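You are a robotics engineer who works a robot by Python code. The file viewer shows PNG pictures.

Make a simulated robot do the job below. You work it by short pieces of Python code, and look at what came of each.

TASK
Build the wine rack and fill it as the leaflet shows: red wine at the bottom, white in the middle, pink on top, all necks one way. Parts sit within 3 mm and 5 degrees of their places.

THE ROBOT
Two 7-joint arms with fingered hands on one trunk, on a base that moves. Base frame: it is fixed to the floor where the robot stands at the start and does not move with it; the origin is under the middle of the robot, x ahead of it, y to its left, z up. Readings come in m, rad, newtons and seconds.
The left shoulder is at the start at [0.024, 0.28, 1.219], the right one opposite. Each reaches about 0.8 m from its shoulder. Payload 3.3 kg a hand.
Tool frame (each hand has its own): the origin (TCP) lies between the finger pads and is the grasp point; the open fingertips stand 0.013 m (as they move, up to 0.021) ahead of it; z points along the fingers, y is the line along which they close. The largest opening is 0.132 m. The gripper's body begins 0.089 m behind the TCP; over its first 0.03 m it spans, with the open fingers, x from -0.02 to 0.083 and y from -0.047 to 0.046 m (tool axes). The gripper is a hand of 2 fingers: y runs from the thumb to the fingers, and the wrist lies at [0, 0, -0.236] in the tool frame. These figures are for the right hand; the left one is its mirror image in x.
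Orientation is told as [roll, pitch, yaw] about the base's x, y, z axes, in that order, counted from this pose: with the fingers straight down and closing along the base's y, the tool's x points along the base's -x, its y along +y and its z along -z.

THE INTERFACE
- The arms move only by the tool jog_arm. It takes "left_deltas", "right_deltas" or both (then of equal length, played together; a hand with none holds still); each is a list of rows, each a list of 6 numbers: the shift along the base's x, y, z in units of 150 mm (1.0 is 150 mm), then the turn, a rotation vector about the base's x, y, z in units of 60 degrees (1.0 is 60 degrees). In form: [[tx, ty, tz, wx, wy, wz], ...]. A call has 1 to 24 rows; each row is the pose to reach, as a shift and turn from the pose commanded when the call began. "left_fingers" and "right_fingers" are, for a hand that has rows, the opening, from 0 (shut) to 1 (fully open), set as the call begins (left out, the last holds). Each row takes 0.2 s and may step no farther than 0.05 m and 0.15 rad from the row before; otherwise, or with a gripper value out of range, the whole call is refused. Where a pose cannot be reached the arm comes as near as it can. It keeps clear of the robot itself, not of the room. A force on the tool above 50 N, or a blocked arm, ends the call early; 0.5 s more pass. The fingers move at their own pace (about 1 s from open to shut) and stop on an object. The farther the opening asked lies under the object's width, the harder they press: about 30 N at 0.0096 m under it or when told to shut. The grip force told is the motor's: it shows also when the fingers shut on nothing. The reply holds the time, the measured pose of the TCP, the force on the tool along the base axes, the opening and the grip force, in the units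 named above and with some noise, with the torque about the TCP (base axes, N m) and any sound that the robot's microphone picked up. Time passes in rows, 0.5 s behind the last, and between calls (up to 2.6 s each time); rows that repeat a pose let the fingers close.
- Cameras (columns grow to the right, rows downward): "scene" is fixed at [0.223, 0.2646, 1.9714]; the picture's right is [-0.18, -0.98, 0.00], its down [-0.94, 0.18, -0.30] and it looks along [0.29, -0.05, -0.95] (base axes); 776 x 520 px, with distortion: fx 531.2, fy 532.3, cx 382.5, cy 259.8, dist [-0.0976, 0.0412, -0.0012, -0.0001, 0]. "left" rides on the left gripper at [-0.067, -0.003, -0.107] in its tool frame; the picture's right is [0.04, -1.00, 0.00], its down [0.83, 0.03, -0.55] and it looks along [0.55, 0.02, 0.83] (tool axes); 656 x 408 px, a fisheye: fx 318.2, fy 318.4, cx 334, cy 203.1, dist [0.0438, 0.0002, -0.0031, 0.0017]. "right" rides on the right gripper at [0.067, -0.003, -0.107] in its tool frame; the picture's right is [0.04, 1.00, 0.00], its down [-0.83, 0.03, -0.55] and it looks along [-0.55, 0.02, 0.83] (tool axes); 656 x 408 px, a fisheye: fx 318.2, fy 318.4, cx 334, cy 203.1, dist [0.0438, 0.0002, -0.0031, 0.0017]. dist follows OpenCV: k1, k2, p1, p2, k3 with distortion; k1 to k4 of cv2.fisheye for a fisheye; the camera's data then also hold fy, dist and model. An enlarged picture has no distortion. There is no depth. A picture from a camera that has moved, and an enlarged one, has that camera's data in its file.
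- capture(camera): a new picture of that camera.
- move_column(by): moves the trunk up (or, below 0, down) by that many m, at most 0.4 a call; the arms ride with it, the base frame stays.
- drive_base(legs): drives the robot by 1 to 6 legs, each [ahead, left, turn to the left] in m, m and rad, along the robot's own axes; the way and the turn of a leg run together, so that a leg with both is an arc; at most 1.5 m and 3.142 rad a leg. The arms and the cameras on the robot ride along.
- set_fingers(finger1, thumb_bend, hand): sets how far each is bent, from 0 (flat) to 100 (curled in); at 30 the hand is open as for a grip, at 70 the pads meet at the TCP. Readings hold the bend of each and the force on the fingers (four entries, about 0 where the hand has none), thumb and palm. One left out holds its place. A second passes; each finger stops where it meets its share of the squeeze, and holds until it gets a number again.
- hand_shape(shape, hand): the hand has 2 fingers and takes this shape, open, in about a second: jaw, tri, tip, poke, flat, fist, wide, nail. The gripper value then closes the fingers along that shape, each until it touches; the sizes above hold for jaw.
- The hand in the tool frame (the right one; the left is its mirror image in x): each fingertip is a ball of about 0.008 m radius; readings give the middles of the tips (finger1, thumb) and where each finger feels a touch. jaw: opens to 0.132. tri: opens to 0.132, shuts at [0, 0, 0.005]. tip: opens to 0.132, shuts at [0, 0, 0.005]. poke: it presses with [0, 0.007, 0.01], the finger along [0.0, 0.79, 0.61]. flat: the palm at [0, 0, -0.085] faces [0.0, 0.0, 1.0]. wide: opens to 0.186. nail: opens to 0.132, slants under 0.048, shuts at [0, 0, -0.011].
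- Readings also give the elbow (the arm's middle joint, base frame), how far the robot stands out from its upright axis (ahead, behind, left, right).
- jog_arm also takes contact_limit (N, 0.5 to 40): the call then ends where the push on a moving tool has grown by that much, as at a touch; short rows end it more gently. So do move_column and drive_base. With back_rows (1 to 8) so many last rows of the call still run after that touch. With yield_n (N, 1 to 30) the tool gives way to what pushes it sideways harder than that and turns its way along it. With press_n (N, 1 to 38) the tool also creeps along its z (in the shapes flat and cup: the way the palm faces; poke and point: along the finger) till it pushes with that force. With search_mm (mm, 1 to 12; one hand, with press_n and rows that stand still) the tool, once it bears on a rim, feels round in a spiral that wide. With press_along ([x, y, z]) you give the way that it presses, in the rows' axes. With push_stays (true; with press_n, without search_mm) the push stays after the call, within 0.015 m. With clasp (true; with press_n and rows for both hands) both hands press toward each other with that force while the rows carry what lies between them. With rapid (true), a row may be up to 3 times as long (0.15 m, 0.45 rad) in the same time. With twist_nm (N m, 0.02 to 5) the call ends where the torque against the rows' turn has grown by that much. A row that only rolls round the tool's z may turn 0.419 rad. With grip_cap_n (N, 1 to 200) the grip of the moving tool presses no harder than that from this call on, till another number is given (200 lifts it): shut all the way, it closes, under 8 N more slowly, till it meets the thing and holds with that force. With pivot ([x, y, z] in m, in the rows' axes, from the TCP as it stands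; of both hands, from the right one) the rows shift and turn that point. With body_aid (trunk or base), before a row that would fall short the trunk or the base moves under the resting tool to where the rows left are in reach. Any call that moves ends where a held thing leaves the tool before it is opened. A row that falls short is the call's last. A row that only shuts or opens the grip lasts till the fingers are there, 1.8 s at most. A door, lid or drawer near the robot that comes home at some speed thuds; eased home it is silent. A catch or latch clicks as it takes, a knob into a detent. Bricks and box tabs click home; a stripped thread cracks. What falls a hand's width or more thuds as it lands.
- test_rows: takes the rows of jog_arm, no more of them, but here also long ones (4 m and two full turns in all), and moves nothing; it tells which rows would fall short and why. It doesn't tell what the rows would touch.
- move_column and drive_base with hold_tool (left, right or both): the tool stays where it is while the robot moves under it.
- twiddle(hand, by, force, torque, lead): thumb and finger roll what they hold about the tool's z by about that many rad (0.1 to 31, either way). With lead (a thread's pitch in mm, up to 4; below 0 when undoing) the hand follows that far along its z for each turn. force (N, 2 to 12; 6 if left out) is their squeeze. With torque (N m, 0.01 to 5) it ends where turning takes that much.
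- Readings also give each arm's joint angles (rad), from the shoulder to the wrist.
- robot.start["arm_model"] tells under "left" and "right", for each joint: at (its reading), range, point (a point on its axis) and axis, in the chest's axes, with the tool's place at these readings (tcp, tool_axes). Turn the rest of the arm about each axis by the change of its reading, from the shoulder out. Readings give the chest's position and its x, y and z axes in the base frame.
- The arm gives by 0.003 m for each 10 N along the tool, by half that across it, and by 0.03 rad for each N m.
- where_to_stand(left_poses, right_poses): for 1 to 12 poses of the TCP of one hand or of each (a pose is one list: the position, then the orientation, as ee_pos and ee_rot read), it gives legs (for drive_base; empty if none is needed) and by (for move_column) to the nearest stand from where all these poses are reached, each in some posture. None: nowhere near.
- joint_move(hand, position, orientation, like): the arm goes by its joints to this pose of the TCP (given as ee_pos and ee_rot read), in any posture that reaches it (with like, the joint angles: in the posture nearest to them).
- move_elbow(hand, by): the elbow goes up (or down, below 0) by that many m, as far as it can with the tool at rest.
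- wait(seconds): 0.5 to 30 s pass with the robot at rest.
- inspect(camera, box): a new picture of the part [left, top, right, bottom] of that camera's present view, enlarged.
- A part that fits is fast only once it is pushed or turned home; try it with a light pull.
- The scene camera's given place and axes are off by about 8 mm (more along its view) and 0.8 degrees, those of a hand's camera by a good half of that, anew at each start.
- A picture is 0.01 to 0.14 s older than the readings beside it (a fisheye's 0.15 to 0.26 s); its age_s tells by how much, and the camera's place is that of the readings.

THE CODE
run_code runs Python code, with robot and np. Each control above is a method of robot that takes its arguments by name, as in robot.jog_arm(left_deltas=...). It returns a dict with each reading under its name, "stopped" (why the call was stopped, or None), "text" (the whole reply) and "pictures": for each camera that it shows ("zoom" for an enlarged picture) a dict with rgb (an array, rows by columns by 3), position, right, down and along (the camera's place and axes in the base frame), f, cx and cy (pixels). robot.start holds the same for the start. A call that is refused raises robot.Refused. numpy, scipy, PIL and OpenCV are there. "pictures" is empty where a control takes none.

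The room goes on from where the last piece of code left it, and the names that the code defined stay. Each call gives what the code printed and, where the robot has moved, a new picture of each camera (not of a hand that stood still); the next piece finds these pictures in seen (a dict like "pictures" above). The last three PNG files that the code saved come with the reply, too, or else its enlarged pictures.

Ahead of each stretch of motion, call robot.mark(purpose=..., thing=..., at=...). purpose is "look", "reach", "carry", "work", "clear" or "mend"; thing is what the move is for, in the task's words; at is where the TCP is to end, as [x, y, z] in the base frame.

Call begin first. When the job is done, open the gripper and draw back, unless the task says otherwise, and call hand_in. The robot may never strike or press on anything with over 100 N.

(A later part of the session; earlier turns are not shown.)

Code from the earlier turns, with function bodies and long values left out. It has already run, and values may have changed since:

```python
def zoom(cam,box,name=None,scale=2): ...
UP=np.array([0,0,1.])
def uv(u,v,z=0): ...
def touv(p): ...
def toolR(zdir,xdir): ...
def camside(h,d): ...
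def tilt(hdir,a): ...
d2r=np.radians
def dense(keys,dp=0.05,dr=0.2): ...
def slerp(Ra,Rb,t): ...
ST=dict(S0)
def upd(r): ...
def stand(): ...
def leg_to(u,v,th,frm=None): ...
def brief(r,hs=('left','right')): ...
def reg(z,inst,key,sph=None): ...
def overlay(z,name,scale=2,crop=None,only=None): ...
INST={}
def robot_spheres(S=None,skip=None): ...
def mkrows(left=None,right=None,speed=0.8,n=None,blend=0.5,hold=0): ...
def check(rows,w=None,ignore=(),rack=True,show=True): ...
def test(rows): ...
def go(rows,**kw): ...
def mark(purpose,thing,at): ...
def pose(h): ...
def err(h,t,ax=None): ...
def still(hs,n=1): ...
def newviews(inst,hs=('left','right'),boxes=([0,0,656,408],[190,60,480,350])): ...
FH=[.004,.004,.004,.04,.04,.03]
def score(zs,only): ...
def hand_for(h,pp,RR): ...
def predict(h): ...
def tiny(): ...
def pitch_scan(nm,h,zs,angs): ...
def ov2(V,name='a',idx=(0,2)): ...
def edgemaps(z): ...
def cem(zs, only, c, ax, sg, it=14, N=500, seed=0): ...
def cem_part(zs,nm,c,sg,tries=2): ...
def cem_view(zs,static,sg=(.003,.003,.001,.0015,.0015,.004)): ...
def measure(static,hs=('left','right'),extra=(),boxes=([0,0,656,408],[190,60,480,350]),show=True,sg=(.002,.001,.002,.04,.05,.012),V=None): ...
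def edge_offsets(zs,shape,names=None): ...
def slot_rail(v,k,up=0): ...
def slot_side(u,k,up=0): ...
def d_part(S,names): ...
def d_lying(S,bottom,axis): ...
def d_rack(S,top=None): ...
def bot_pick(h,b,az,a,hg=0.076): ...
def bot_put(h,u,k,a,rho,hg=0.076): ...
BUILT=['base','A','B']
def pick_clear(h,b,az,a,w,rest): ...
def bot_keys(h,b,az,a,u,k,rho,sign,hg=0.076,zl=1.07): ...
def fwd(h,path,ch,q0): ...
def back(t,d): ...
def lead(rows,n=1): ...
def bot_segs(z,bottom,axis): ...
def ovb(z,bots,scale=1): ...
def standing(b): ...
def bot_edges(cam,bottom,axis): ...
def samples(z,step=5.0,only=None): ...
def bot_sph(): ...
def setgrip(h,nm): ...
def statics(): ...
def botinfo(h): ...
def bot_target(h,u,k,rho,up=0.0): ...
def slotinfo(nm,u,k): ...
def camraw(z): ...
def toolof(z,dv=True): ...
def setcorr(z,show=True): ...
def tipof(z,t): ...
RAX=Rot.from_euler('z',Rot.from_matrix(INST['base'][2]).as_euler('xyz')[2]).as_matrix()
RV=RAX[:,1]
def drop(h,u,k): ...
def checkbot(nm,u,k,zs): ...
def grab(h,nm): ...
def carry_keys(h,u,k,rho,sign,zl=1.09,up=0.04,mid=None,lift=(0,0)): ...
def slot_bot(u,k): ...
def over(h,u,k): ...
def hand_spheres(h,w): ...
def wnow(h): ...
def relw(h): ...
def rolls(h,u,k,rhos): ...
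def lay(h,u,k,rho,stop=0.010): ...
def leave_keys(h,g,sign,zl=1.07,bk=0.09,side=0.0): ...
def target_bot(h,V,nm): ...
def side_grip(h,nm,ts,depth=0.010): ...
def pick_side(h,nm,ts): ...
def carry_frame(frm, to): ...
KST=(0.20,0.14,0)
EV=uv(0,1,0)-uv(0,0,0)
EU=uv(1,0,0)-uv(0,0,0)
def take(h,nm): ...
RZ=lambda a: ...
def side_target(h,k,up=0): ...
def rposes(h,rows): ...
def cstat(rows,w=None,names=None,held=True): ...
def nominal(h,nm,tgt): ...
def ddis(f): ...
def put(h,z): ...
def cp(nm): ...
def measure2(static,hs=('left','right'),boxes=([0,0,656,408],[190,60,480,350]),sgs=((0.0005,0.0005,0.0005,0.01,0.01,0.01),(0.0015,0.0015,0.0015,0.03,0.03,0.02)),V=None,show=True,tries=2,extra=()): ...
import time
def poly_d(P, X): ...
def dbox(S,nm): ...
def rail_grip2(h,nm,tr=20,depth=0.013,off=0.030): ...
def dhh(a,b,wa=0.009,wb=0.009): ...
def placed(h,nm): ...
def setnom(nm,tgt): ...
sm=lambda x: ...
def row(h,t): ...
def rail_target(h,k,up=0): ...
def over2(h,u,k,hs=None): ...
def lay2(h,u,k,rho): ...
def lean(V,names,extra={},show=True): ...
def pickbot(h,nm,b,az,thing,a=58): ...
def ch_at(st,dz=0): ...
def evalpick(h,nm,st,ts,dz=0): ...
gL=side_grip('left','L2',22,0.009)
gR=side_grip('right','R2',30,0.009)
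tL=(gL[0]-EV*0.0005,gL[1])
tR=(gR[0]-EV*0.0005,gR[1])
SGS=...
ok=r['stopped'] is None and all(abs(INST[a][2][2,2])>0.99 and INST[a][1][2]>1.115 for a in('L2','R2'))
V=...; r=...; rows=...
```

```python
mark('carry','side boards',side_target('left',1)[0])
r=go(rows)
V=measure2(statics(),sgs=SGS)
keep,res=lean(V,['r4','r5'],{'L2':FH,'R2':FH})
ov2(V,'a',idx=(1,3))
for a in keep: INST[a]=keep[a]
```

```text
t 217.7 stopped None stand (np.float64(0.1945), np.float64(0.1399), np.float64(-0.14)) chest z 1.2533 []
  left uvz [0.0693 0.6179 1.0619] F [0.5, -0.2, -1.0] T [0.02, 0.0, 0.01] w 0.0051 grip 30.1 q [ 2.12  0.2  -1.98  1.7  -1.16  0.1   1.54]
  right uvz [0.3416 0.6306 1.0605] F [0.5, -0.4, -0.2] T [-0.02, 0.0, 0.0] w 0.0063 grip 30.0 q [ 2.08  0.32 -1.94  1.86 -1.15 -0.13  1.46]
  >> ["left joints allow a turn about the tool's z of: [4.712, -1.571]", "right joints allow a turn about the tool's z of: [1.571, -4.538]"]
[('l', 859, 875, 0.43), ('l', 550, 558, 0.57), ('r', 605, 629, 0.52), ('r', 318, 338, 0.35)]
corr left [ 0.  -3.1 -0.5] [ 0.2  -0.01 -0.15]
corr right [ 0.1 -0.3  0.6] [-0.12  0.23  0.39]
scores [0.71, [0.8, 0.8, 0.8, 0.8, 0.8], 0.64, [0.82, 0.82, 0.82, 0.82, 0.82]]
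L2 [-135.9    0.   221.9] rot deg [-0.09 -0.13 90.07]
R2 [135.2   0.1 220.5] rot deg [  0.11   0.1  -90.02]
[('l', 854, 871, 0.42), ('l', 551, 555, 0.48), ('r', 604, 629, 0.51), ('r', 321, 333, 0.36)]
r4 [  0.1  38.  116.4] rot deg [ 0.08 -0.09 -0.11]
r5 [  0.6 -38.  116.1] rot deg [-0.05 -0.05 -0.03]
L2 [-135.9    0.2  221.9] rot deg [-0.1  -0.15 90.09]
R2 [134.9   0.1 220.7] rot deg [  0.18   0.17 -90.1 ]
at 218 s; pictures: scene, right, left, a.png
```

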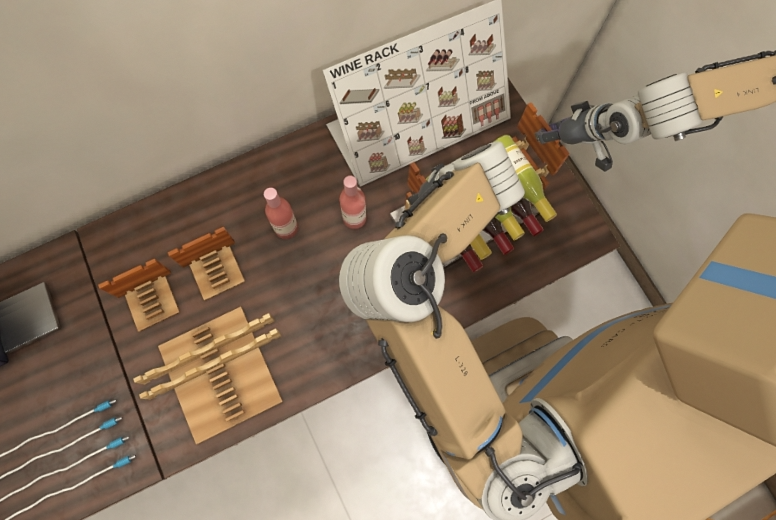

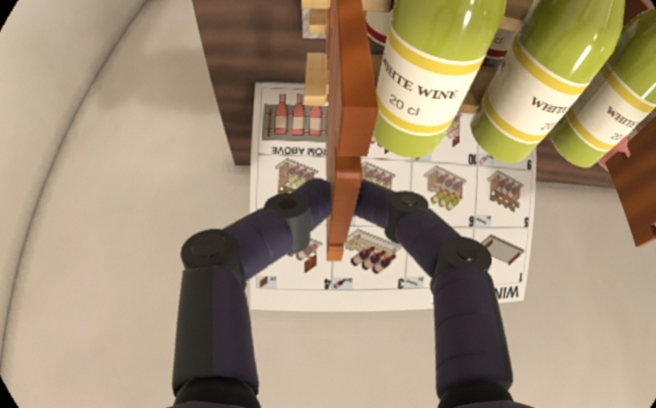

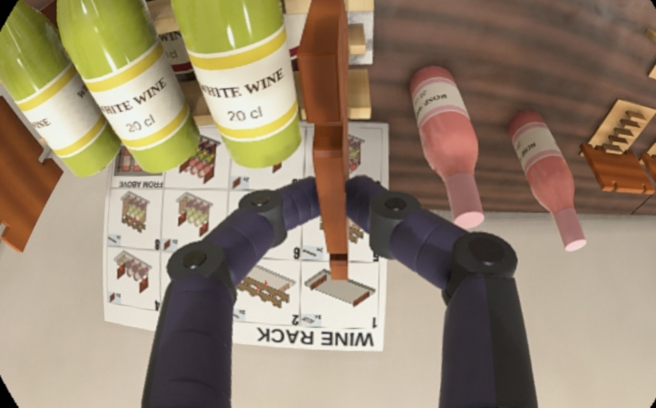

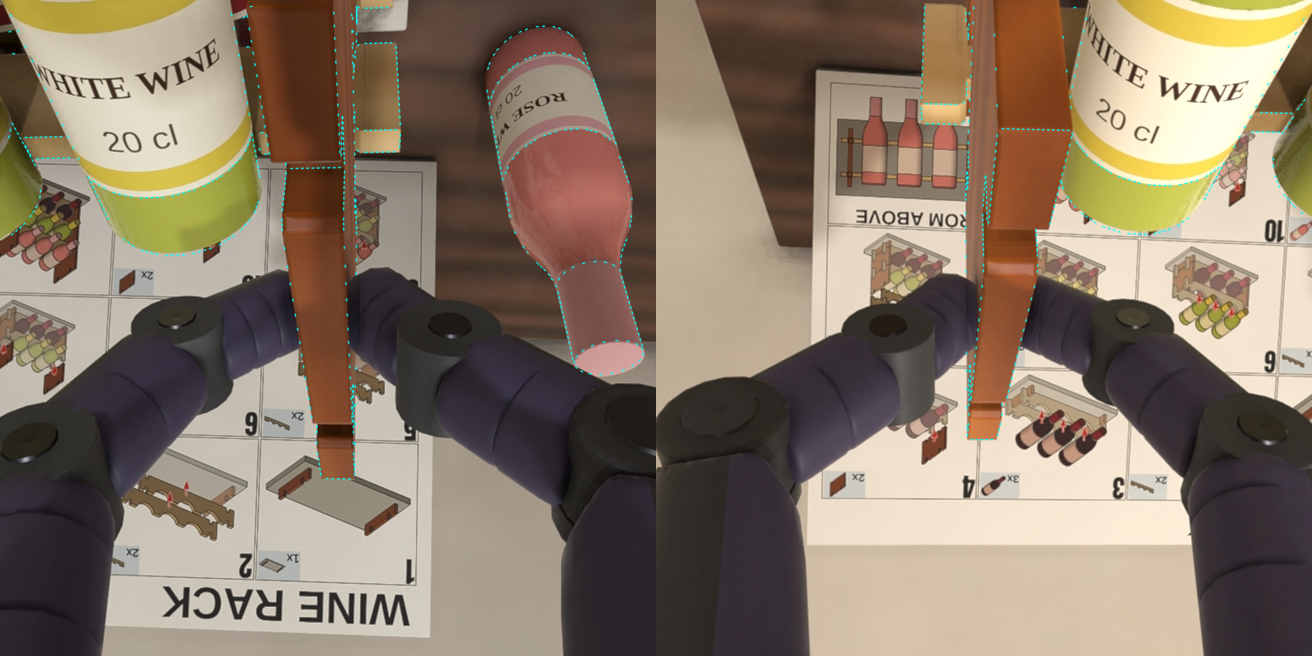

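```python
kl=[side_target('left',1,0.030),side_target('left',1,-0.0035)]
kr=[side_target('right',1,0.030),side_target('right',1,-0.0035)]
rows=mkrows(left=kl,right=kr,speed=0.4,n=5,hold=1)
mark('carry','side boards',kl[-1][0])
r=go(rows,contact_limit=9)
err('left',kl[-1],RAX);err('right',kr[-1],RAX)
V=measure2(statics(),sgs=SGS)
keep,res=lean(V,['r4','r5'],{'L2':FH,'R2':FH})
ov2(V,'a',idx=(1,3))
for a in keep: INST[a]=keep[a]
```

```text
t 220.1 stopped None stand (np.float64(0.1945), np.float64(0.1399), np.float64(-0.14)) chest z 1.2558 []
  left uvz [0.0702 0.6153 1.0183] F [-0.7, 1.8, 7.9] T [0.04, -0.03, -0.01] w 0.0053 grip 29.4 q [ 2.03  0.18 -2.03  1.71 -1.1  -0.    1.56]
  right uvz [0.3385 0.6306 1.0187] F [-0.5, -0.3, 6.5] T [0.02, 0.0, 0.04] w 0.0066 grip 30.3 q [ 1.99  0.31 -2.    1.85 -1.08 -0.23  1.45]
  >> ["left joints allow a turn about the tool's z of: [4.712, -1.571]", "right joints allow a turn about the tool's z of: [1.571, -4.538]"]
err left [ 0.7 -1.8  2.8] [ 0.42 -0.04  0.2 ]
err right [-0.9  0.3  2.9] [-0.36  0.24 -0.04]
[('l', 818, 836, 0.44), ('l', 556, 568, 0.49), ('r', 553, 587, 0.59), ('r', 393, 421, 0.41)]
corr left [-0.1 -1.7  0. ] [ 0.23 -0.03 -0.29]
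corr right [ 0.8 -1.3  1.4] [0.1  0.03 0.13]
scores [0.71, [0.78, 0.8, 0.8, 0.8, 0.79], 0.65, [0.81, 0.81, 0.81, 0.81, 0.81]]
L2 [-134.2   -0.4  180.2] rot deg [ 0.39 -0.16 89.87]
R2 [134.8  -0.9 180.7] rot deg [  0.01  -0.23 -90.17]
[('l', 803, 821, 0.42), ('l', 543, 554, 0.47), ('r', 554, 584, 0.61), ('r', 399, 417, 0.43)]
r4 [  0.3  37.7 116.2] rot deg [ 0.11  0.03 -0.01]
r5 [  0.4 -38.6 116.2] rot deg [-0.05 -0.12 -0.08]
L2 [-134.1   -0.5  180.3] rot deg [ 0.65 -0.1  89.88]
R2 [135.1  -1.  180.4] rot deg [ -0.01   0.1  -90.16]
at 220 s; pictures: scene, right, left, a.png
```

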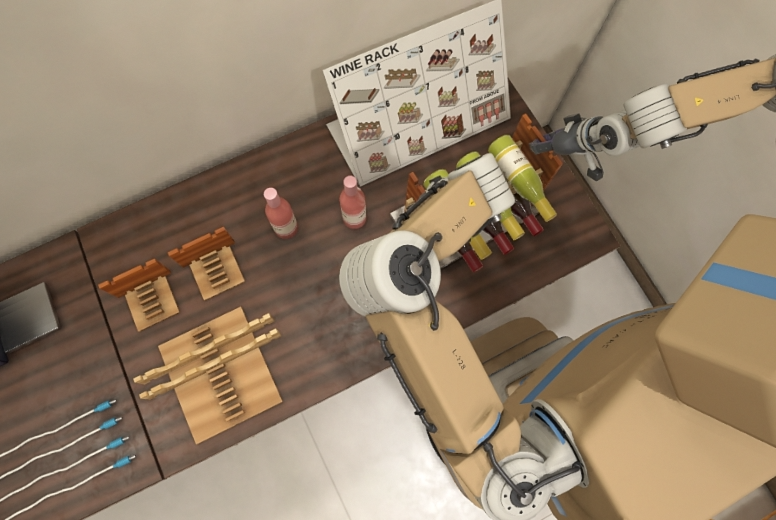

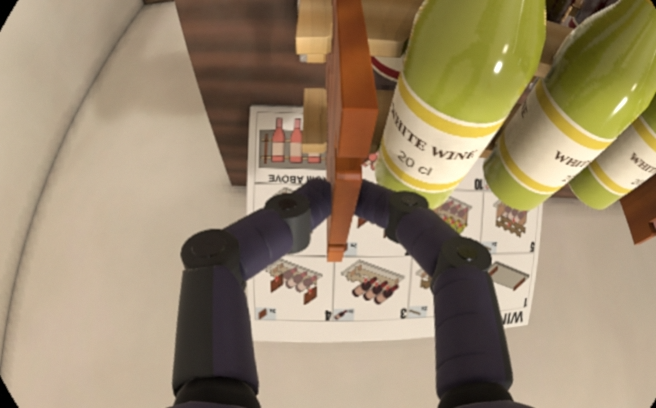

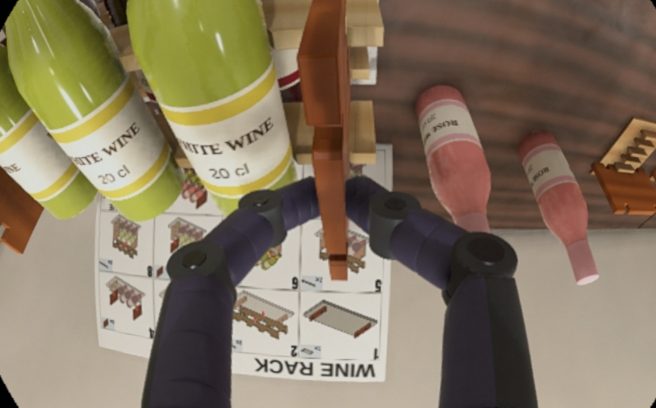

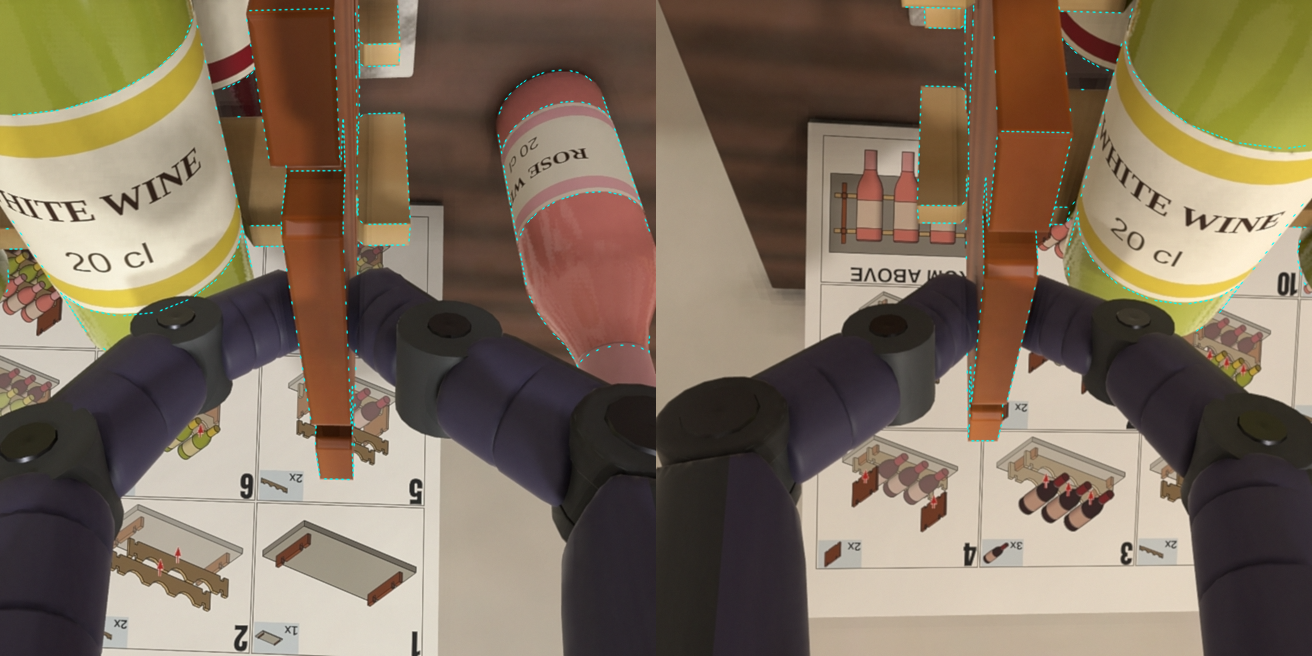

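```python
setnom('L2',slot_side(-0.135,1));setnom('R2',slot_side(0.135,1))
def tgt_rail(h,k,up,tr=20):
    v=0.038 if h=='left' else -0.038;INST['tmp']=['rail',*slot_rail(v,k,up)];g=rail_grip2(h,'tmp',tr,0.011,0.030);del INST['tmp'];return g
def tgt_side(h,k,up,ts):
    p,R=slot_side(-0.135 if h=='left' else 0.135,k,up);Rt=toolR(tilt(RV,d2r(ts)),camside(h,-RV));return p-UP*0.009-0.0045*Rt[:,2],Rt
qrl={'left':np.array([2.11,-0.01,-2.1,1.03,-0.96,0.89,-0.23]),'right':np.array([2.17,0.19,-1.97,1.5,-0.87,0.73,-0.08])}
qsd={'left':np.array([2.25,0.16,-1.96,1.61,-1.23,0.27,1.49]),'right':np.array([2.21,0.31,-1.9,1.8,-1.22,0.03,1.44])}
for st in((-0.40,0.136,0),(-0.40,0.155,0),(-0.37,0.155,0)):
    c=ch_at(st)
    print('pick',st,[fwd(h,dense([(g[0]+UP*0.24,g[1]),g]),c,qrl[h])[0] for h,g in(('left',rail_grip2('left','r2',20,0.011,0.03)),('right',rail_grip2('right','r3',20,0.011,0.03)))])
for dz in(0,0.04,0.08):
  for st in((0.20,0.14,0),(0.20,0.158,0),(0.235,0.155,0)):
    c=ch_at(st,dz)
    print(dz,st,'rail',[fwd(h,dense([tgt_rail(h,2,0.085,24),tgt_rail(h,2,0,24)]),c,qrl[h])[0] for h in('left','right')],
      'side',[fwd(h,dense([tgt_side(h,2,0.10,ts),tgt_side(h,2,0,ts)]),c,qsd[h])[0] for h,ts in(('left',25),('right',32))])
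```

```text
pick (-0.4, 0.136, 0) [0.42, 0.27]
pick (-0.4, 0.155, 0) [0.44, 0.3]
pick (-0.37, 0.155, 0) [0.44, 0.19]
0 (0.2, 0.14, 0) rail [0.3, 0.52] side [0.32, 0.33]
0 (0.2, 0.158, 0) rail [0.38, 0.54] side [0.32, 0.33]
0 (0.235, 0.155, 0) rail [0.42, 0.48] side [0.31, 0.33]
0.04 (0.2, 0.14, 0) rail [0.34, 0.51] side [0.34, 0.35]
0.04 (0.2, 0.158, 0) rail [0.42, 0.52] side [0.34, 0.34]
0.04 (0.235, 0.155, 0) rail [0.47, 0.49] side [0.33, 0.35]
0.08 (0.2, 0.14, 0) rail [0.36, 0.49] side [0.36, 0.36]
0.08 (0.2, 0.158, 0) rail [0.43, 0.51] side [0.36, 0.36]
0.08 (0.235, 0.155, 0) rail [0.47, 0.48] side [0.35, 0.36]
at 220 s; pictures: none, as the robot has not moved
```

```python
for n in('L2','R2'):
    if n not in BUILT: BUILT.append(n)
for h,b,rest,azs in(('left','pinkN',['pinkL','pinkR'],(30,45,60,75,90,105)),('right','pinkN',['pinkL','pinkR'],(-45,-60,-75,-90)),('left','pinkL',['pinkR','pinkN'],(0,15,30,45,60)),('left','pinkR',['pinkL','pinkN'],(0,15,30,45,60)),('left','pinkR',[],(0,15,30,45,60))):
    print(h,b,rest,[(az,pick_clear(h,b,az,58,0.078,rest)) for az in azs])
q0=np.array([1.3,0.9,-1.8,1.5,-0.1,0.3,-0.3])
for st in((0.20,0.15,0),(0.15,0.20,0),(0.12,0.22,0),(0.12,0.20,10)):
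  for dz in(0,):
    c=ch_at(st,dz);print(st,dz)
    for h,b,azs,u,rho,sg in(('left','pinkN',(45,60,75,90),0.08,5,1),('right','pinkN',(-60,-75,-90),0.08,-3,-1),('left','pinkL',(10,20,30),0,5,1),('left','pinkR',(20,30,45),-0.08,5,1)):
        print('  ',h,b,[(az,fwd(h,dense(bot_keys(h,b,az,58,u,2,rho,sg,0.0755,1.15)),c,q0)[:3]) for az in azs])
```

```text
left pinkN ['pinkL', 'pinkR'] [(30, 143), (45, 154), (60, 161), (75, 141), (90, 99), (105, 62)]
right pinkN ['pinkL', 'pinkR'] [(-45, 110), (-60, 77), (-75, 26), (-90, -22)]
left pinkL ['pinkR', 'pinkN'] [(0, 56), (15, 59), (30, 37), (45, 42), (60, 32)]
left pinkR ['pinkL', 'pinkN'] [(0, -4), (15, -14), (30, 33), (45, 54), (60, 33)]
left pinkR [] [(0, 28), (15, 44), (30, 55), (45, 60), (60, 65)]
(0.2, 0.15, 0) 0
   left pinkN [(45, (-1.0, 4, 23)), (60, (-1.0, 18, 21)), (75, (-1.0, 18, 21)), (90, (-1.0, 18, 21))]
   right pinkN [(-60, (-1.0, 0, 23)), (-75, (0.0, 6, 21)), (-90, (0.03, 0, 21))]
   left pinkL [(10, (0.19, 24, 25)), (20, (0.18, 22, 23)), (30, (0.17, 22, 23))]
   left pinkR [(20, (0.3, 19, 23)), (30, (0.33, 20, 23)), (45, (0.4, 20, 23))]
(0.15, 0.2, 0) 0
   left pinkN [(45, (-1.0, 2, 23)), (60, (-1.0, 3, 21)), (75, (-1.0, 17, 21)), (90, (-1.0, 17, 21))]
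   right pinkN [(-60, (-1.0, 1, 23)), (-75, (0.07, 6, 21)), (-90, (0.24, 6, 21))]
   left pinkL [(10, (0.01, 24, 25)), (20, (0.01, 22, 23)), (30, (0.0, 22, 23))]
   left pinkR [(20, (0.25, 22, 23)), (30, (0.25, 22, 23)), (45, (0.24, 22, 23))]
(0.12, 0.22, 0) 0
   left pinkN [(45, (-1.0, 2, 23)), (60, (-1.0, 2, 21)), (75, (-1.0, 4, 21)), (90, (-1.0, 17, 21))]
   right pinkN [(-60, (-1.0, 0, 23)), (-75, (-1.0, 6, 21)), (-90, (0.14, 20, 21))]
   left pinkL [(10, (-1.0, 22, 25)), (20, (-1.0, 20, 23)), (30, (-1.0, 20, 23))]
   left pinkR [(20, (0.14, 22, 23)), (30, (0.14, 22, 23)), (45, (0.13, 22, 23))]
(0.12, 0.2, 10) 0
   left pinkN [(45, (-1.0, 1, 23)), (60, (-1.0, 2, 21)), (75, (-1.0, 3, 21)), (90, (-1.0, 7, 21))]
   right pinkN [(-60, (-1.0, 0, 23)), (-75, (0.09, 6, 21)), (-90, (0.2, 6, 21))]
   left pinkL [(10, (0.04, 24, 25)), (20, (0.04, 22, 23)), (30, (0.04, 22, 23))]
   left pinkR [(20, (0.17, 6, 23)), (30, (0.23, 14, 23)), (45, (0.25, 16, 23))]
at 220 s; pictures: none, as the robot has not moved
```

```python
t0=time.time()
for st in((0.24,0.145,0),(0.27,0.145,0),(0.30,0.14,0),(0.22,0.145,8),(0.25,0.14,8),(0.20,0.145,15),(0.23,0.14,15)):
  for dz in(0,):
    c=ch_at(st,dz);print(st,dz,'rail',[fwd(h,dense([tgt_rail(h,2,0.085,24),tgt_rail(h,2,0,24)]),c,qrl[h])[0] for h in('left','right')],'leg',round(float(np.hypot(0.458-st[0],0.46-st[1])),3))
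    for h,b,azs,u,rho,sg in(('left','pinkN',(30,45,60,75),0.08,8,1),('left','pinkL',(0,10,20),0,5,1),('left','pinkR',(15,30),-0.08,5,1)):
        print('  ',h,b,[(az,)+fwd(h,dense(bot_keys(h,b,az,58,u,2,rho,sg,0.0755,1.15)),c,q0)[:2] for az in azs])
print(time.time()-t0)
```

```text
(0.24, 0.145, 0) 0 rail [0.37, 0.43] leg 0.383
   left pinkN [(30, -1.0, 3), (45, 0.0, 9), (60, 0.08, 12), (75, 0.11, 20)]
   left pinkL [(0, 0.28, 20), (10, 0.32, 22), (20, 0.29, 0)]
   left pinkR [(15, 0.29, 21), (30, 0.33, 20)]
(0.27, 0.145, 0) 0 rail [0.37, 0.33] leg 0.367
   left pinkN [(30, -1.0, 4), (45, 0.0, 12), (60, 0.04, 11), (75, 0.17, 11)]
   left pinkL [(0, 0.28, 21), (10, 0.31, 22), (20, 0.07, 0)]
   left pinkR [(15, 0.28, 21), (30, 0.32, 20)]
(0.3, 0.14, 0) 0 rail [0.33, 0.21] leg 0.357
   left pinkN [(30, -1.0, 9), (45, 0.0, 12), (60, 0.01, 11), (75, 0.0, 6)]
   left pinkL [(0, 0.28, 22), (10, 0.17, 0), (20, -1.0, 0)]
   left pinkR [(15, 0.27, 22), (30, 0.32, 20)]
(0.22, 0.145, 8) 0 rail [0.49, 0.25] leg 0.395
   left pinkN [(30, -1.0, 2), (45, -1.0, 4), (60, -1.0, 13), (75, 0.0, 11)]
   left pinkL [(0, 0.17, 17), (10, 0.2, 17), (20, 0.22, 17)]
   left pinkR [(15, 0.2, 17), (30, 0.22, 17)]
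(0.25, 0.14, 8) 0 rail [0.46, 0.13] leg 0.382
   left pinkN [(30, -1.0, 3), (45, -1.0, 7), (60, -1.0, 14), (75, -1.0, 10)]
   left pinkL [(0, 0.16, 17), (10, 0.19, 18), (20, 0.23, 18)]
   left pinkR [(15, 0.18, 18), (30, 0.2, 17)]
(0.2, 0.145, 15) 0 rail [0.45, 0.08] leg 0.407
   left pinkN [(30, -1.0, 2), (45, -1.0, 3), (60, -1.0, 6), (75, -1.0, 14)]
   left pinkL [(0, 0.05, 15), (10, 0.06, 15), (20, 0.07, 15)]
   left pinkR [(15, 0.12, 15), (30, 0.11, 15)]
(0.23, 0.14, 15) 0 rail [0.44, -1.0] leg 0.393
   left pinkN [(30, -1.0, 3), (45, -1.0, 4), (60, -1.0, 6), (75, -1.0, 14)]
   left pinkL [(0, 0.03, 16), (10, 0.04, 16), (20, 0.05, 15)]
   left pinkR [(15, 0.08, 16), (30, 0.08, 15)]
5.785703420639038
at 220 s; pictures: none, as the robot has not moved
```

```python
K2=(0.258,0.145,0);RST=(-0.40,0.145,0)
placed('left','L2');placed('right','R2')
gL=rail_grip2('left','r2',20,0.011,0.030);gR=rail_grip2('right','r3',20,0.011,0.030)
cf=carry_frame(stand(),RST)
tL=cf((gL[0]+UP*0.245-EV*0.01,gL[1]));tR=cf((gR[0]+UP*0.245-EV*0.01,gR[1]))
print(touv(tL[0]),touv(tR[0]))
pL=pose('left');pR=pose('right')
kl=[(pL[0]+UP*0.04,pL[1]),(pL[0]+UP*0.075-EV*0.01+EU*0.005,slerp(pL[1],tL[1],0.2)),tL]
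kr=[(pR[0]+UP*0.04,pR[1]),(pR[0]+UP*0.08-EV*0.015-EU*0.03,slerp(pR[1],tR[1],0.2)),tR]
rows=lead(mkrows(left=kl,right=kr,speed=0.8))
W={'left':0.016,'right':0.016}
check(rows,w=W);cstat(rows,w=W,names=['L2','R2']);test(rows)
```

```text
[0.1022 0.5773 1.0932] [0.1654 0.5416 1.0932]
left 18 rows {'bottle': (0.128, 0), 'leaf': (0.253, 0), 'rack': (0.004, 0), 'other': (0.044, 17), 'marg': (0.357, 2)} qend [ 2.19  0.28 -2.13  1.53 -0.8   0.69 -0.13]
right 18 rows {'bottle': (0.26, 17), 'leaf': (0.241, 0), 'rack': (0.003, 0), 'other': (0.044, 17), 'marg': (0.363, 2)} qend [ 2.15 -0.02 -1.98  1.42 -0.82  0.63  0.1 ]
left hand [ 4  4 17 35 45 49 52 54 55 55 56 56 57 58 59 60 61 61] 
   held []
right hand [  3   3  16  35  48  56  64  72  82  93 104 117 130 124 115 108 102  98] 
   held []
test: every row is in reach
left fingertips at the last pose, as now bent (base frame): [[0.576, 0.06, 1.085], [0.593, 0.066, 1.087]]
right fingertips at the last pose, as now bent (base frame): [[0.559, -0.007, 1.087], [0.576, -0.002, 1.088]]
at 220 s; pictures: scene
```

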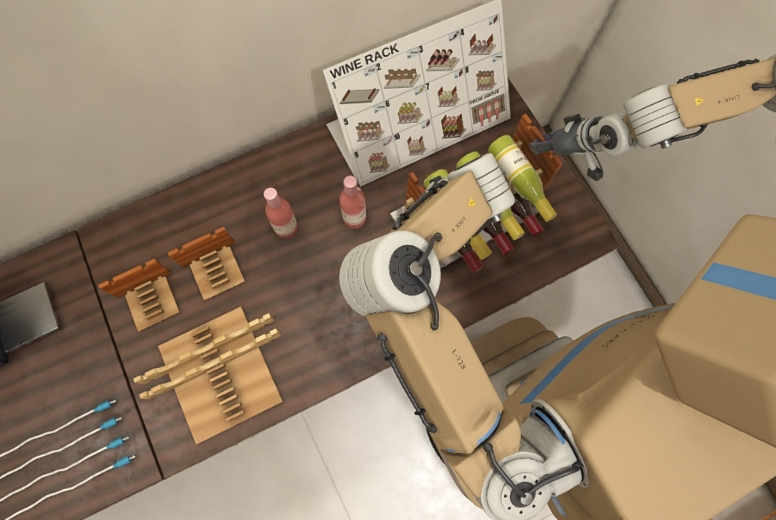

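```python
mark('clear','side boards',tL[0])
r=go(rows,left_fingers=0.115,right_fingers=0.115)
V=measure2(statics())
keep,res=lean(V,['L2','R2','r4','r5'])
ok=all(np.linalg.norm(res[a][1]-keep[a][1])<0.003 for a in res) and r['stopped'] is None and min(pose(h)[0][2] for h in('left','right'))>1.08
for a in keep: INST[a]=keep[a]
print(ok)
if ok:
    mark('reach','rails',gR[0])
    r=upd(robot.drive_base(legs=[leg_to(*RST)]));brief(r)
    V=measure2(statics())
    hL=(gL[0]+UP*0.065,gL[1]);hR=(gR[0]+UP*0.036,gR[1])
    rows=mkrows(left=[hL],right=[hR],speed=0.7)
    check(rows);cstat(rows)
zK=reg(zoom('scene',[385,115,585,285]),statics(),'s',robot_spheres());overlay(zK,'k',1.5)
```

```text
t 226.2 stopped None stand (np.float64(0.1945), np.float64(0.1399), np.float64(-0.14)) chest z 1.255 []
  left uvz [0.1028 0.578  1.0892] F [-0.3, -0.1, 0.6] T [0.0, -0.02, 0.01] w 0.0172 grip 0.1 q [ 2.2   0.28 -2.12  1.55 -0.81  0.66 -0.11]
  right uvz [0.1636 0.5415 1.0919] F [-1.0, -0.6, -0.4] T [-0.02, -0.01, -0.03] w 0.0161 grip 0.1 q [ 2.12  0.   -1.92  1.44 -0.89  0.59  0.08]
  >> ["left joints allow a turn about the tool's z of: [3.142, -3.316]", "right joints allow a turn about the tool's z of: [3.142, -3.491]"]
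[('l', 361, 370, 0.36), ('l', 540, 555, 0.62), ('r', 390, 413, 0.48), ('r', 482, 500, 0.68)]
corr left [-1.4 -1.2  0.4] [ 0.04 -0.12 -0.25]
corr right [ 1.9 -1.3  0.3] [ 0.04 -0.02  0.06]
scores [0.74, 0.7]
[('l', 360, 369, 0.3), ('l', 540, 557, 0.61), ('r', 392, 412, 0.48), ('r', 482, 498, 0.62)]
L2 [-135.2    0.6  180.4] rot deg [-0.18 -0.01 89.86]
R2 [134.8   0.2 179.9] rot deg [ -0.21   0.11 -90.  ]
r4 [ -0.2  38.4 115.8] rot deg [ 0.05 -0.06 -0.03]
r5 [ -0.2 -38.  115.3] rot deg [-0.04 -0.15 -0.02]
True
t 230.0 stopped None stand (np.float64(-0.397), np.float64(0.1415), np.float64(0.43)) chest z 1.256 []
  left uvz [-0.494   0.5853  1.09  ] F [-0.1, 0.5, -0.5] T [0.01, -0.02, 0.01] w 0.0172 grip 0.0 q [ 2.2   0.28 -2.12  1.56 -0.81  0.66 -0.11]
  right uvz [-0.4287  0.5481  1.0907] F [-0.2, 0.5, 0.5] T [0.0, -0.01, 0.01] w 0.0161 grip 0.1 q [ 2.12  0.   -1.92  1.44 -0.89  0.59  0.08]
[('l', 329, 333, 0.24), ('l', 560, 567, 0.42), ('r', 252, 261, 0.22), ('r', 149, 150, 0.25)]
corr left [ 1.2 -1.3 -0.6] [ 0.   -0.14 -0.06]
corr right [-0.1 -1.2 -0.5] [-0.04  0.14  0.01]
scores [0.81, 0.83]
left 8 rows {'bottle': (0.306, 7), 'leaf': (0.532, 7), 'rack': (0.529, 7), 'other': (0.042, 0), 'marg': (0.362, 6)} qend [ 1.77  0.24 -2.2   1.44 -0.66  0.36 -0.25]
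right 8 rows {'bottle': (0.205, 7), 'leaf': (0.417, 7), 'rack': (0.284, 7), 'other': (0.042, 0), 'marg': (0.32, 7)} qend [ 1.65 -0.08 -2.13  1.27 -0.69  0.27 -0.09]
left hand [210 188 159 131 103  75  56  47] 
   held []
right hand [209 183 150 116  84  51  30  20] 
   held []
at 230 s; pictures: scene, right, left, k.png
```

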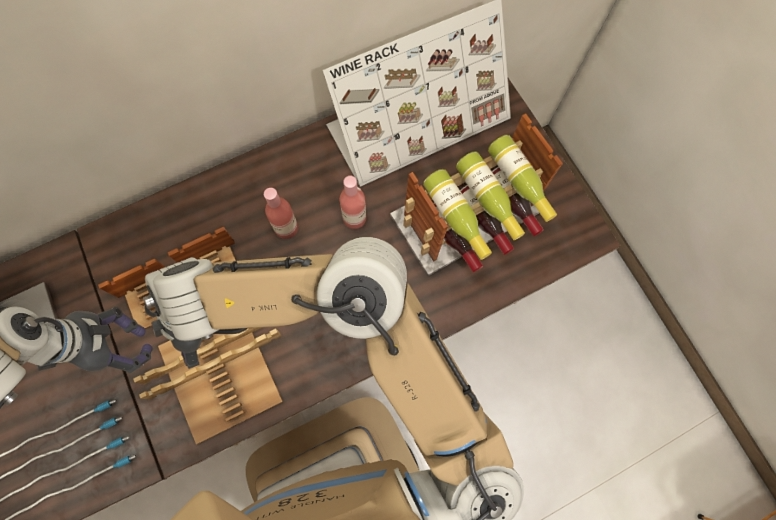

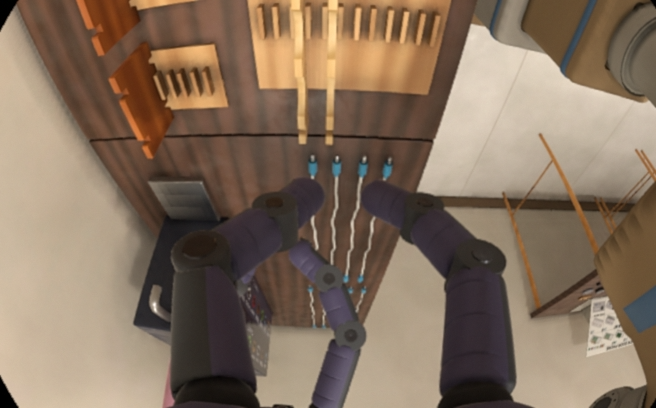

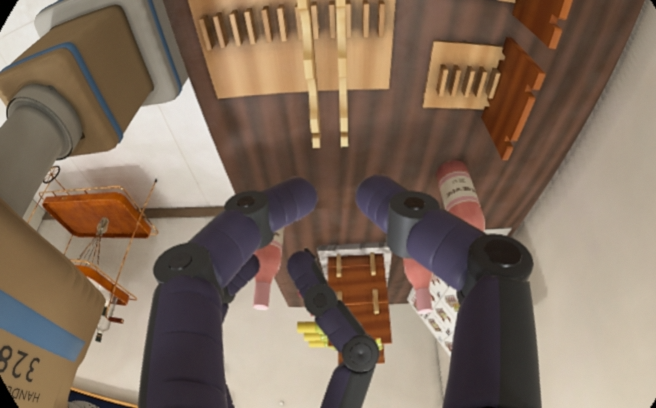

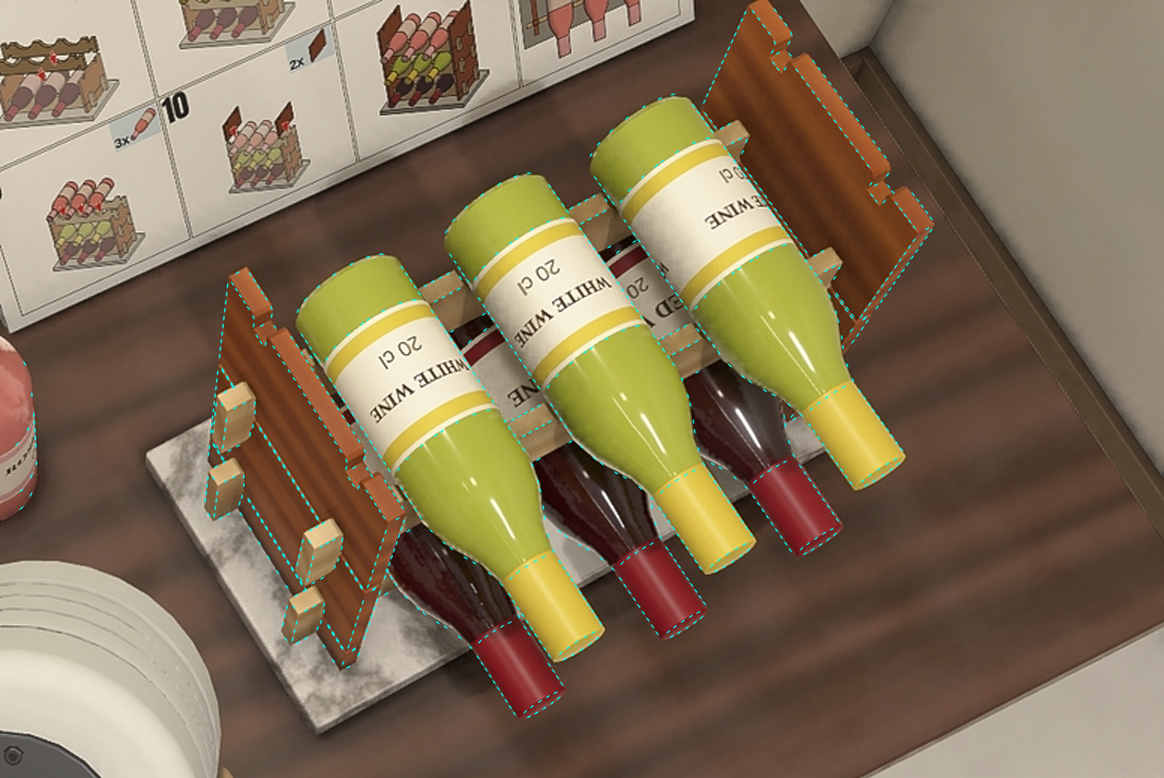

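```python
mark('reach','rails',gR[0])
r=go(rows)
V=measure2(statics())
keep,res=lean(V,[],{'r2':[0.001,0.002,0.0005,0.04,0.005,0.01],'r3':[0.001,0.002,0.0005,0.04,0.005,0.01]})
for z in (V[0],V[2]): setcorr(z)
print([np.round(touv(INST[a][1]),4) for a in('r2','r3')])
gL=rail_grip2('left','r2',20,0.011,0.030);gR=rail_grip2('right','r3',20,0.011,0.030)
err('left',gL);err('right',gR);print(ST['left_fingertips'],ST['right_fingertips'])
ov2(V,'a',idx=(1,3))
```

```text
t 232.8 stopped None stand (np.float64(-0.3968), np.float64(0.1416), np.float64(0.43)) chest z 1.2549 []
  left uvz [-0.4914  0.5924  0.9138] F [1.0, -0.1, 0.3] T [0.01, 0.0, 0.03] w 0.0172 grip 0.1 q [ 1.79  0.25 -2.22  1.46 -0.65  0.36 -0.22]
  right uvz [-0.427   0.557   0.8853] F [-0.8, -1.0, -0.5] T [-0.01, 0.0, 0.02] w 0.0161 grip 0.0 q [ 1.68 -0.08 -2.15  1.31 -0.66  0.27 -0.06]
  >> ["left joints allow a turn about the tool's z of: [2.967, -3.665]", "right joints allow a turn about the tool's z of: [3.665, -3.142]"]
[('l', 464, 473, 0.26), ('l', 475, 481, 0.55), ('r', 426, 432, 0.46), ('r', 416, 422, 0.53)]
corr left [ 1.  -1.2 -1. ] [ 0.07  0.05 -0.2 ]
corr right [-0.3 -0.6 -1.5] [-0.02  0.28  0.07]
scores [0.79, 0.74]
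[('l', 464, 472, 0.21), ('l', 476, 482, 0.36), ('r', 424, 431, 0.34), ('r', 415, 421, 0.33)]
r2 [-665.8    5.9    9.7] rot deg [-0.08 -0.05 -2.92]
r3 [-667.6  -30.3    9.8] rot deg [-0.02  0.03 -3.09]
corr left [ 0.8 -1.4 -0.8] [ 0.05  0.06 -0.17]
corr right [-0.4 -0.6 -1. ] [-0.08  0.15  0.11]
[array([-0.46  ,  0.5927,  0.8549]), array([-0.4598,  0.5565,  0.855 ])]
err left [-0.2 -0.2 65.4] [-0.22 -0.05  0.07]
err right [ 1.   1.1 36.6] [-0.19  0.14 -0.1 ]
[[-0.0003, 0.015, 0.0045], [-0.0003, -0.0158, 0.0043]] [[-0.0006, 0.0157, 0.0057], [0.0004, -0.0166, 0.0041]]
at 233 s; pictures: scene, right, left, a.png
```

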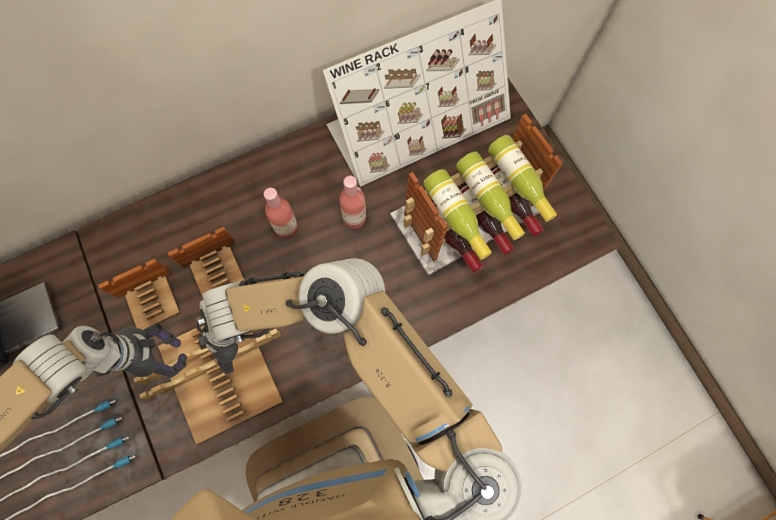

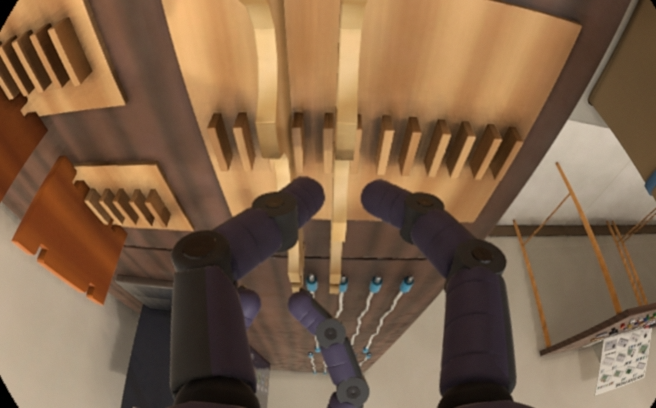

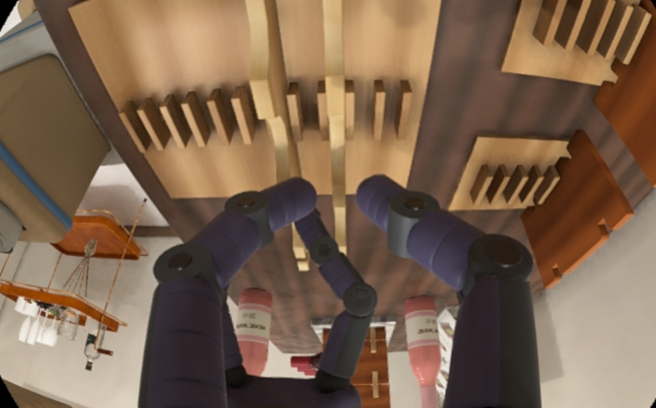

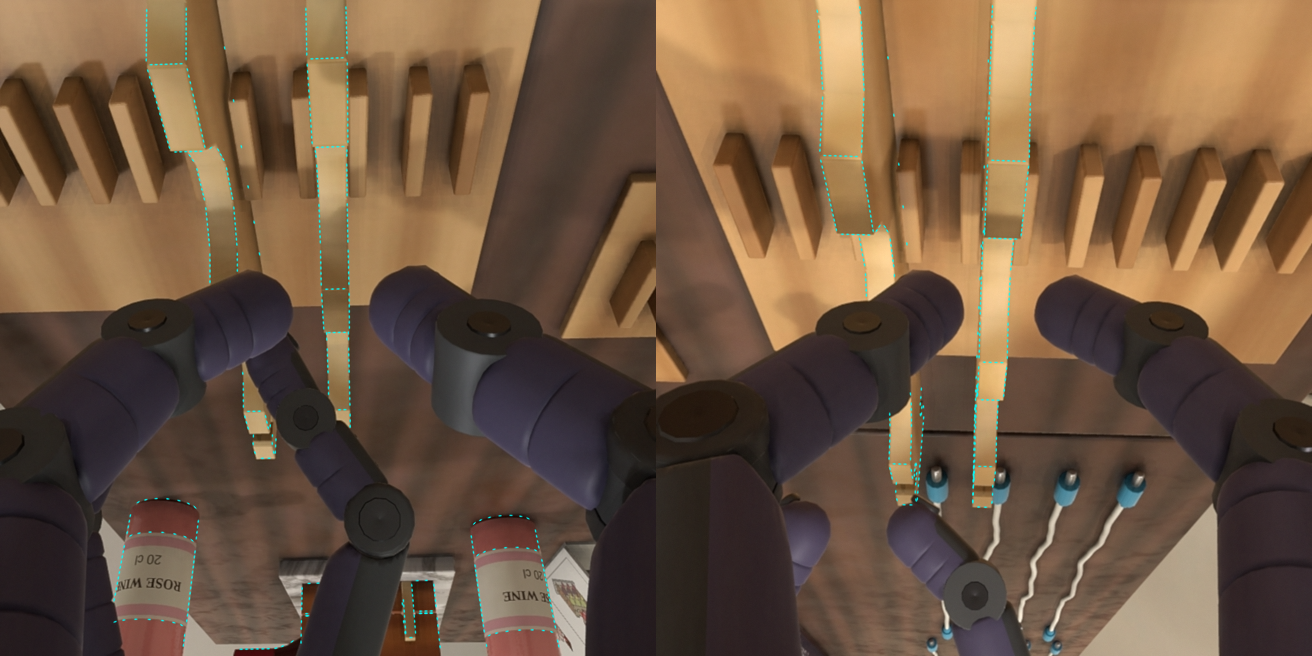

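```python
tR=(gR[0]-EV*0.0012,gR[1])
rows=mkrows(right=[tR],speed=0.5)
mark('reach','rails',tR[0])
r=go(rows,contact_limit=5)
err('right',tR);print(ST['right_finger forces'])
if r['stopped'] is None and max(ST['right_finger forces'])<2:
    r=go(still(('right',),1),right_fingers=0);print(ST['right_fingertips'])
    take('right','r3')
    V=measure2(statics(),sgs=((0.0005,0.0005,0.0005,0.01,0.01,0.01),(0.0015,0.0015,0.0015,0.04,0.03,0.015)))
    assert 0.003<ST['right_width']<0.010
    pR=pose('right');pL=pose('left')
    gL=rail_grip2('left','r2',20,0.013,0.029);tL=(gL[0]-EV*0.0003,gL[1])
    n=9;ts=np.arange(1,n+1)/n
    rows={'right_deltas':[row('right',(pR[0]+UP*0.034*sm(t/0.45)-EV*0.042*sm((t-0.3)/0.45),pR[1])) for t in ts],
      'left_deltas':[row('left',(pL[0]+(tL[0]-pL[0])*np.array([sm(t/0.6),sm(t/0.6),sm((t-0.25)/0.75)]),slerp(pL[1],tL[1],sm(t/0.6)))) for t in ts]}
    check(rows);cstat(rows,names=['r2'])
    mark('reach','rails',tL[0])
    r=go(rows)
    err('left',tL);print(ST['left_finger forces'])
    if r['stopped'] is None and max(ST['left_finger forces'])<2.0:
        r=go(still(('left',),1),left_fingers=0);print(ST['left_fingertips'])
        take('left','r2')
        V=measure2(statics(),sgs=((0.0005,0.0005,0.0005,0.01,0.01,0.01),(0.0015,0.0015,0.0015,0.04,0.05,0.015)))
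ov2(V,'a')
```

```text
t 234.8 stopped None stand (np.float64(-0.3968), np.float64(0.1416), np.float64(0.43)) chest z 1.2549 []
  right uvz [-0.4292  0.5549  0.8472] F [-1.3, -0.8, -1.0] T [0.02, 0.01, -0.01] w 0.0161 grip 0.1 q [ 1.59 -0.1  -2.19  1.24 -0.62  0.24 -0.09]
  >> ["right joints allow a turn about the tool's z of: [4.189, -3.142]"]
err right [-0.9 -0.4 -1. ] [ 0.08 -0.09  0.15]
[0.1, 0.1, 0.0, 0.0, 0.1, 0.0]
t 236.0 stopped None stand (np.float64(-0.3968), np.float64(0.1416), np.float64(0.43)) chest z 1.2549 []
  right uvz [-0.4294  0.5553  0.8471] F [-0.8, 0.0, 0.0] T [-0.01, 0.0, 0.03] w 0.0062 grip 30.9 q [ 1.59 -0.11 -2.19  1.24 -0.62  0.24 -0.09]
  >> ["right joints allow a turn about the tool's z of: [4.189, -3.142]"]
[[-0.0001, 0.0085, 0.0056], [-0.001, -0.0082, 0.0029]]
[('l', 452, 459, 0.2), ('l', 429, 436, 0.3), ('r', 480, 488, 0.36), ('r', 502, 518, 0.29)]
corr left [ 0.1 -0.9 -1. ] [ 0.11  0.06 -0.11]
corr right [ 0.9 -1.3 -0.8] [ 0.05  0.13 -0.05]
scores [0.8, 0.79, [0.3, 0.8, 0.8, 0.8, 0.8]]
r3 [-667.5  -33.1   10.1] rot deg [ 3.42 -0.22 -3.51]
left 9 rows {'bottle': (0.305, 5), 'leaf': (0.523, 8), 'rack': (0.521, 8), 'other': (0.018, 3), 'marg': (0.354, 0)} qend [ 1.59  0.22 -2.2   1.3  -0.63  0.29 -0.35]
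right 9 rows {'bottle': (0.186, 0), 'leaf': (0.392, 0), 'rack': (0.271, 8), 'heldrack': (0.346, 0), 'other': (0.018, 3), 'marg': (0.288, 0)} qend [ 1.64 -0.03 -2.06  1.5  -0.74  0.1  -0.01]
left hand [48 48 46 37 24 11  4  4  4] 
   held []
right hand [ 6 12 18 30 42 54 57 57 57] 
   held [24 24 25 35 50 63 66 66 66]
t 238.2 stopped None stand (np.float64(-0.3968), np.float64(0.1416), np.float64(0.43)) chest z 1.2583 []
  left uvz [-0.4897  0.5917  0.8459] F [0.5, 0.2, -0.7] T [-0.03, 0.02, -0.01] w 0.0172 grip 0.0 q [ 1.59  0.2  -2.21  1.31 -0.62  0.28 -0.34]
  right uvz [-0.4267  0.5132  0.8815] F [-0.2, -0.4, -2.1] T [0.02, -0.04, 0.03] w 0.0061 grip 29.8 q [ 1.68 -0.04 -2.11  1.52 -0.69  0.11  0.02]
  >> ["left joints allow a turn about the tool's z of: [2.793, -4.014]", "right joints allow a turn about the tool's z of: [3.491, -3.316]"]
err left [ 0.8 -0.6 -0.3] [ 0.38  0.29 -0.43]
[0.0, 0.1, 0.0, 0.0, 0.0, 0.1]
t 239.4 stopped None stand (np.float64(-0.3968), np.float64(0.1416), np.float64(0.43)) chest z 1.2583 []
  left uvz [-0.4898  0.5919  0.846 ] F [-1.4, 0.5, 0.7] T [-0.02, 0.01, -0.02] w 0.0079 grip 30.4 q [ 1.6   0.2  -2.21  1.31 -0.62  0.28 -0.34]
  >> ["left joints allow a turn about the tool's z of: [2.793, -4.014]"]
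[[0.0001, 0.009, 0.0039], [-0.0001, -0.0097, 0.0032]]
[('l', 499, 508, 0.3), ('l', 266, 277, 0.26), ('r', 455, 465, 0.25), ('r', 356, 381, 0.28)]
corr left [-0.5  0.1 -1.6] [ 0.03 -0.05 -0.08]
corr right [-0.8 -1.8  0.2] [-0.25  0.15  0.18]
scores [0.82, [0.81, 0.81, 0.81, 0.81, 0.81], 0.76, [0.64, 0.79, 0.79, 0.79, 0.79]]
r2 [-666.4    6.6   10.4] rot deg [ 0.1   0.34 -3.12]
r3 [-670.6  -74.9   43.9] rot deg [ 3.37 -2.63 -3.38]
at 239 s; pictures: scene, right, left, a.png
```

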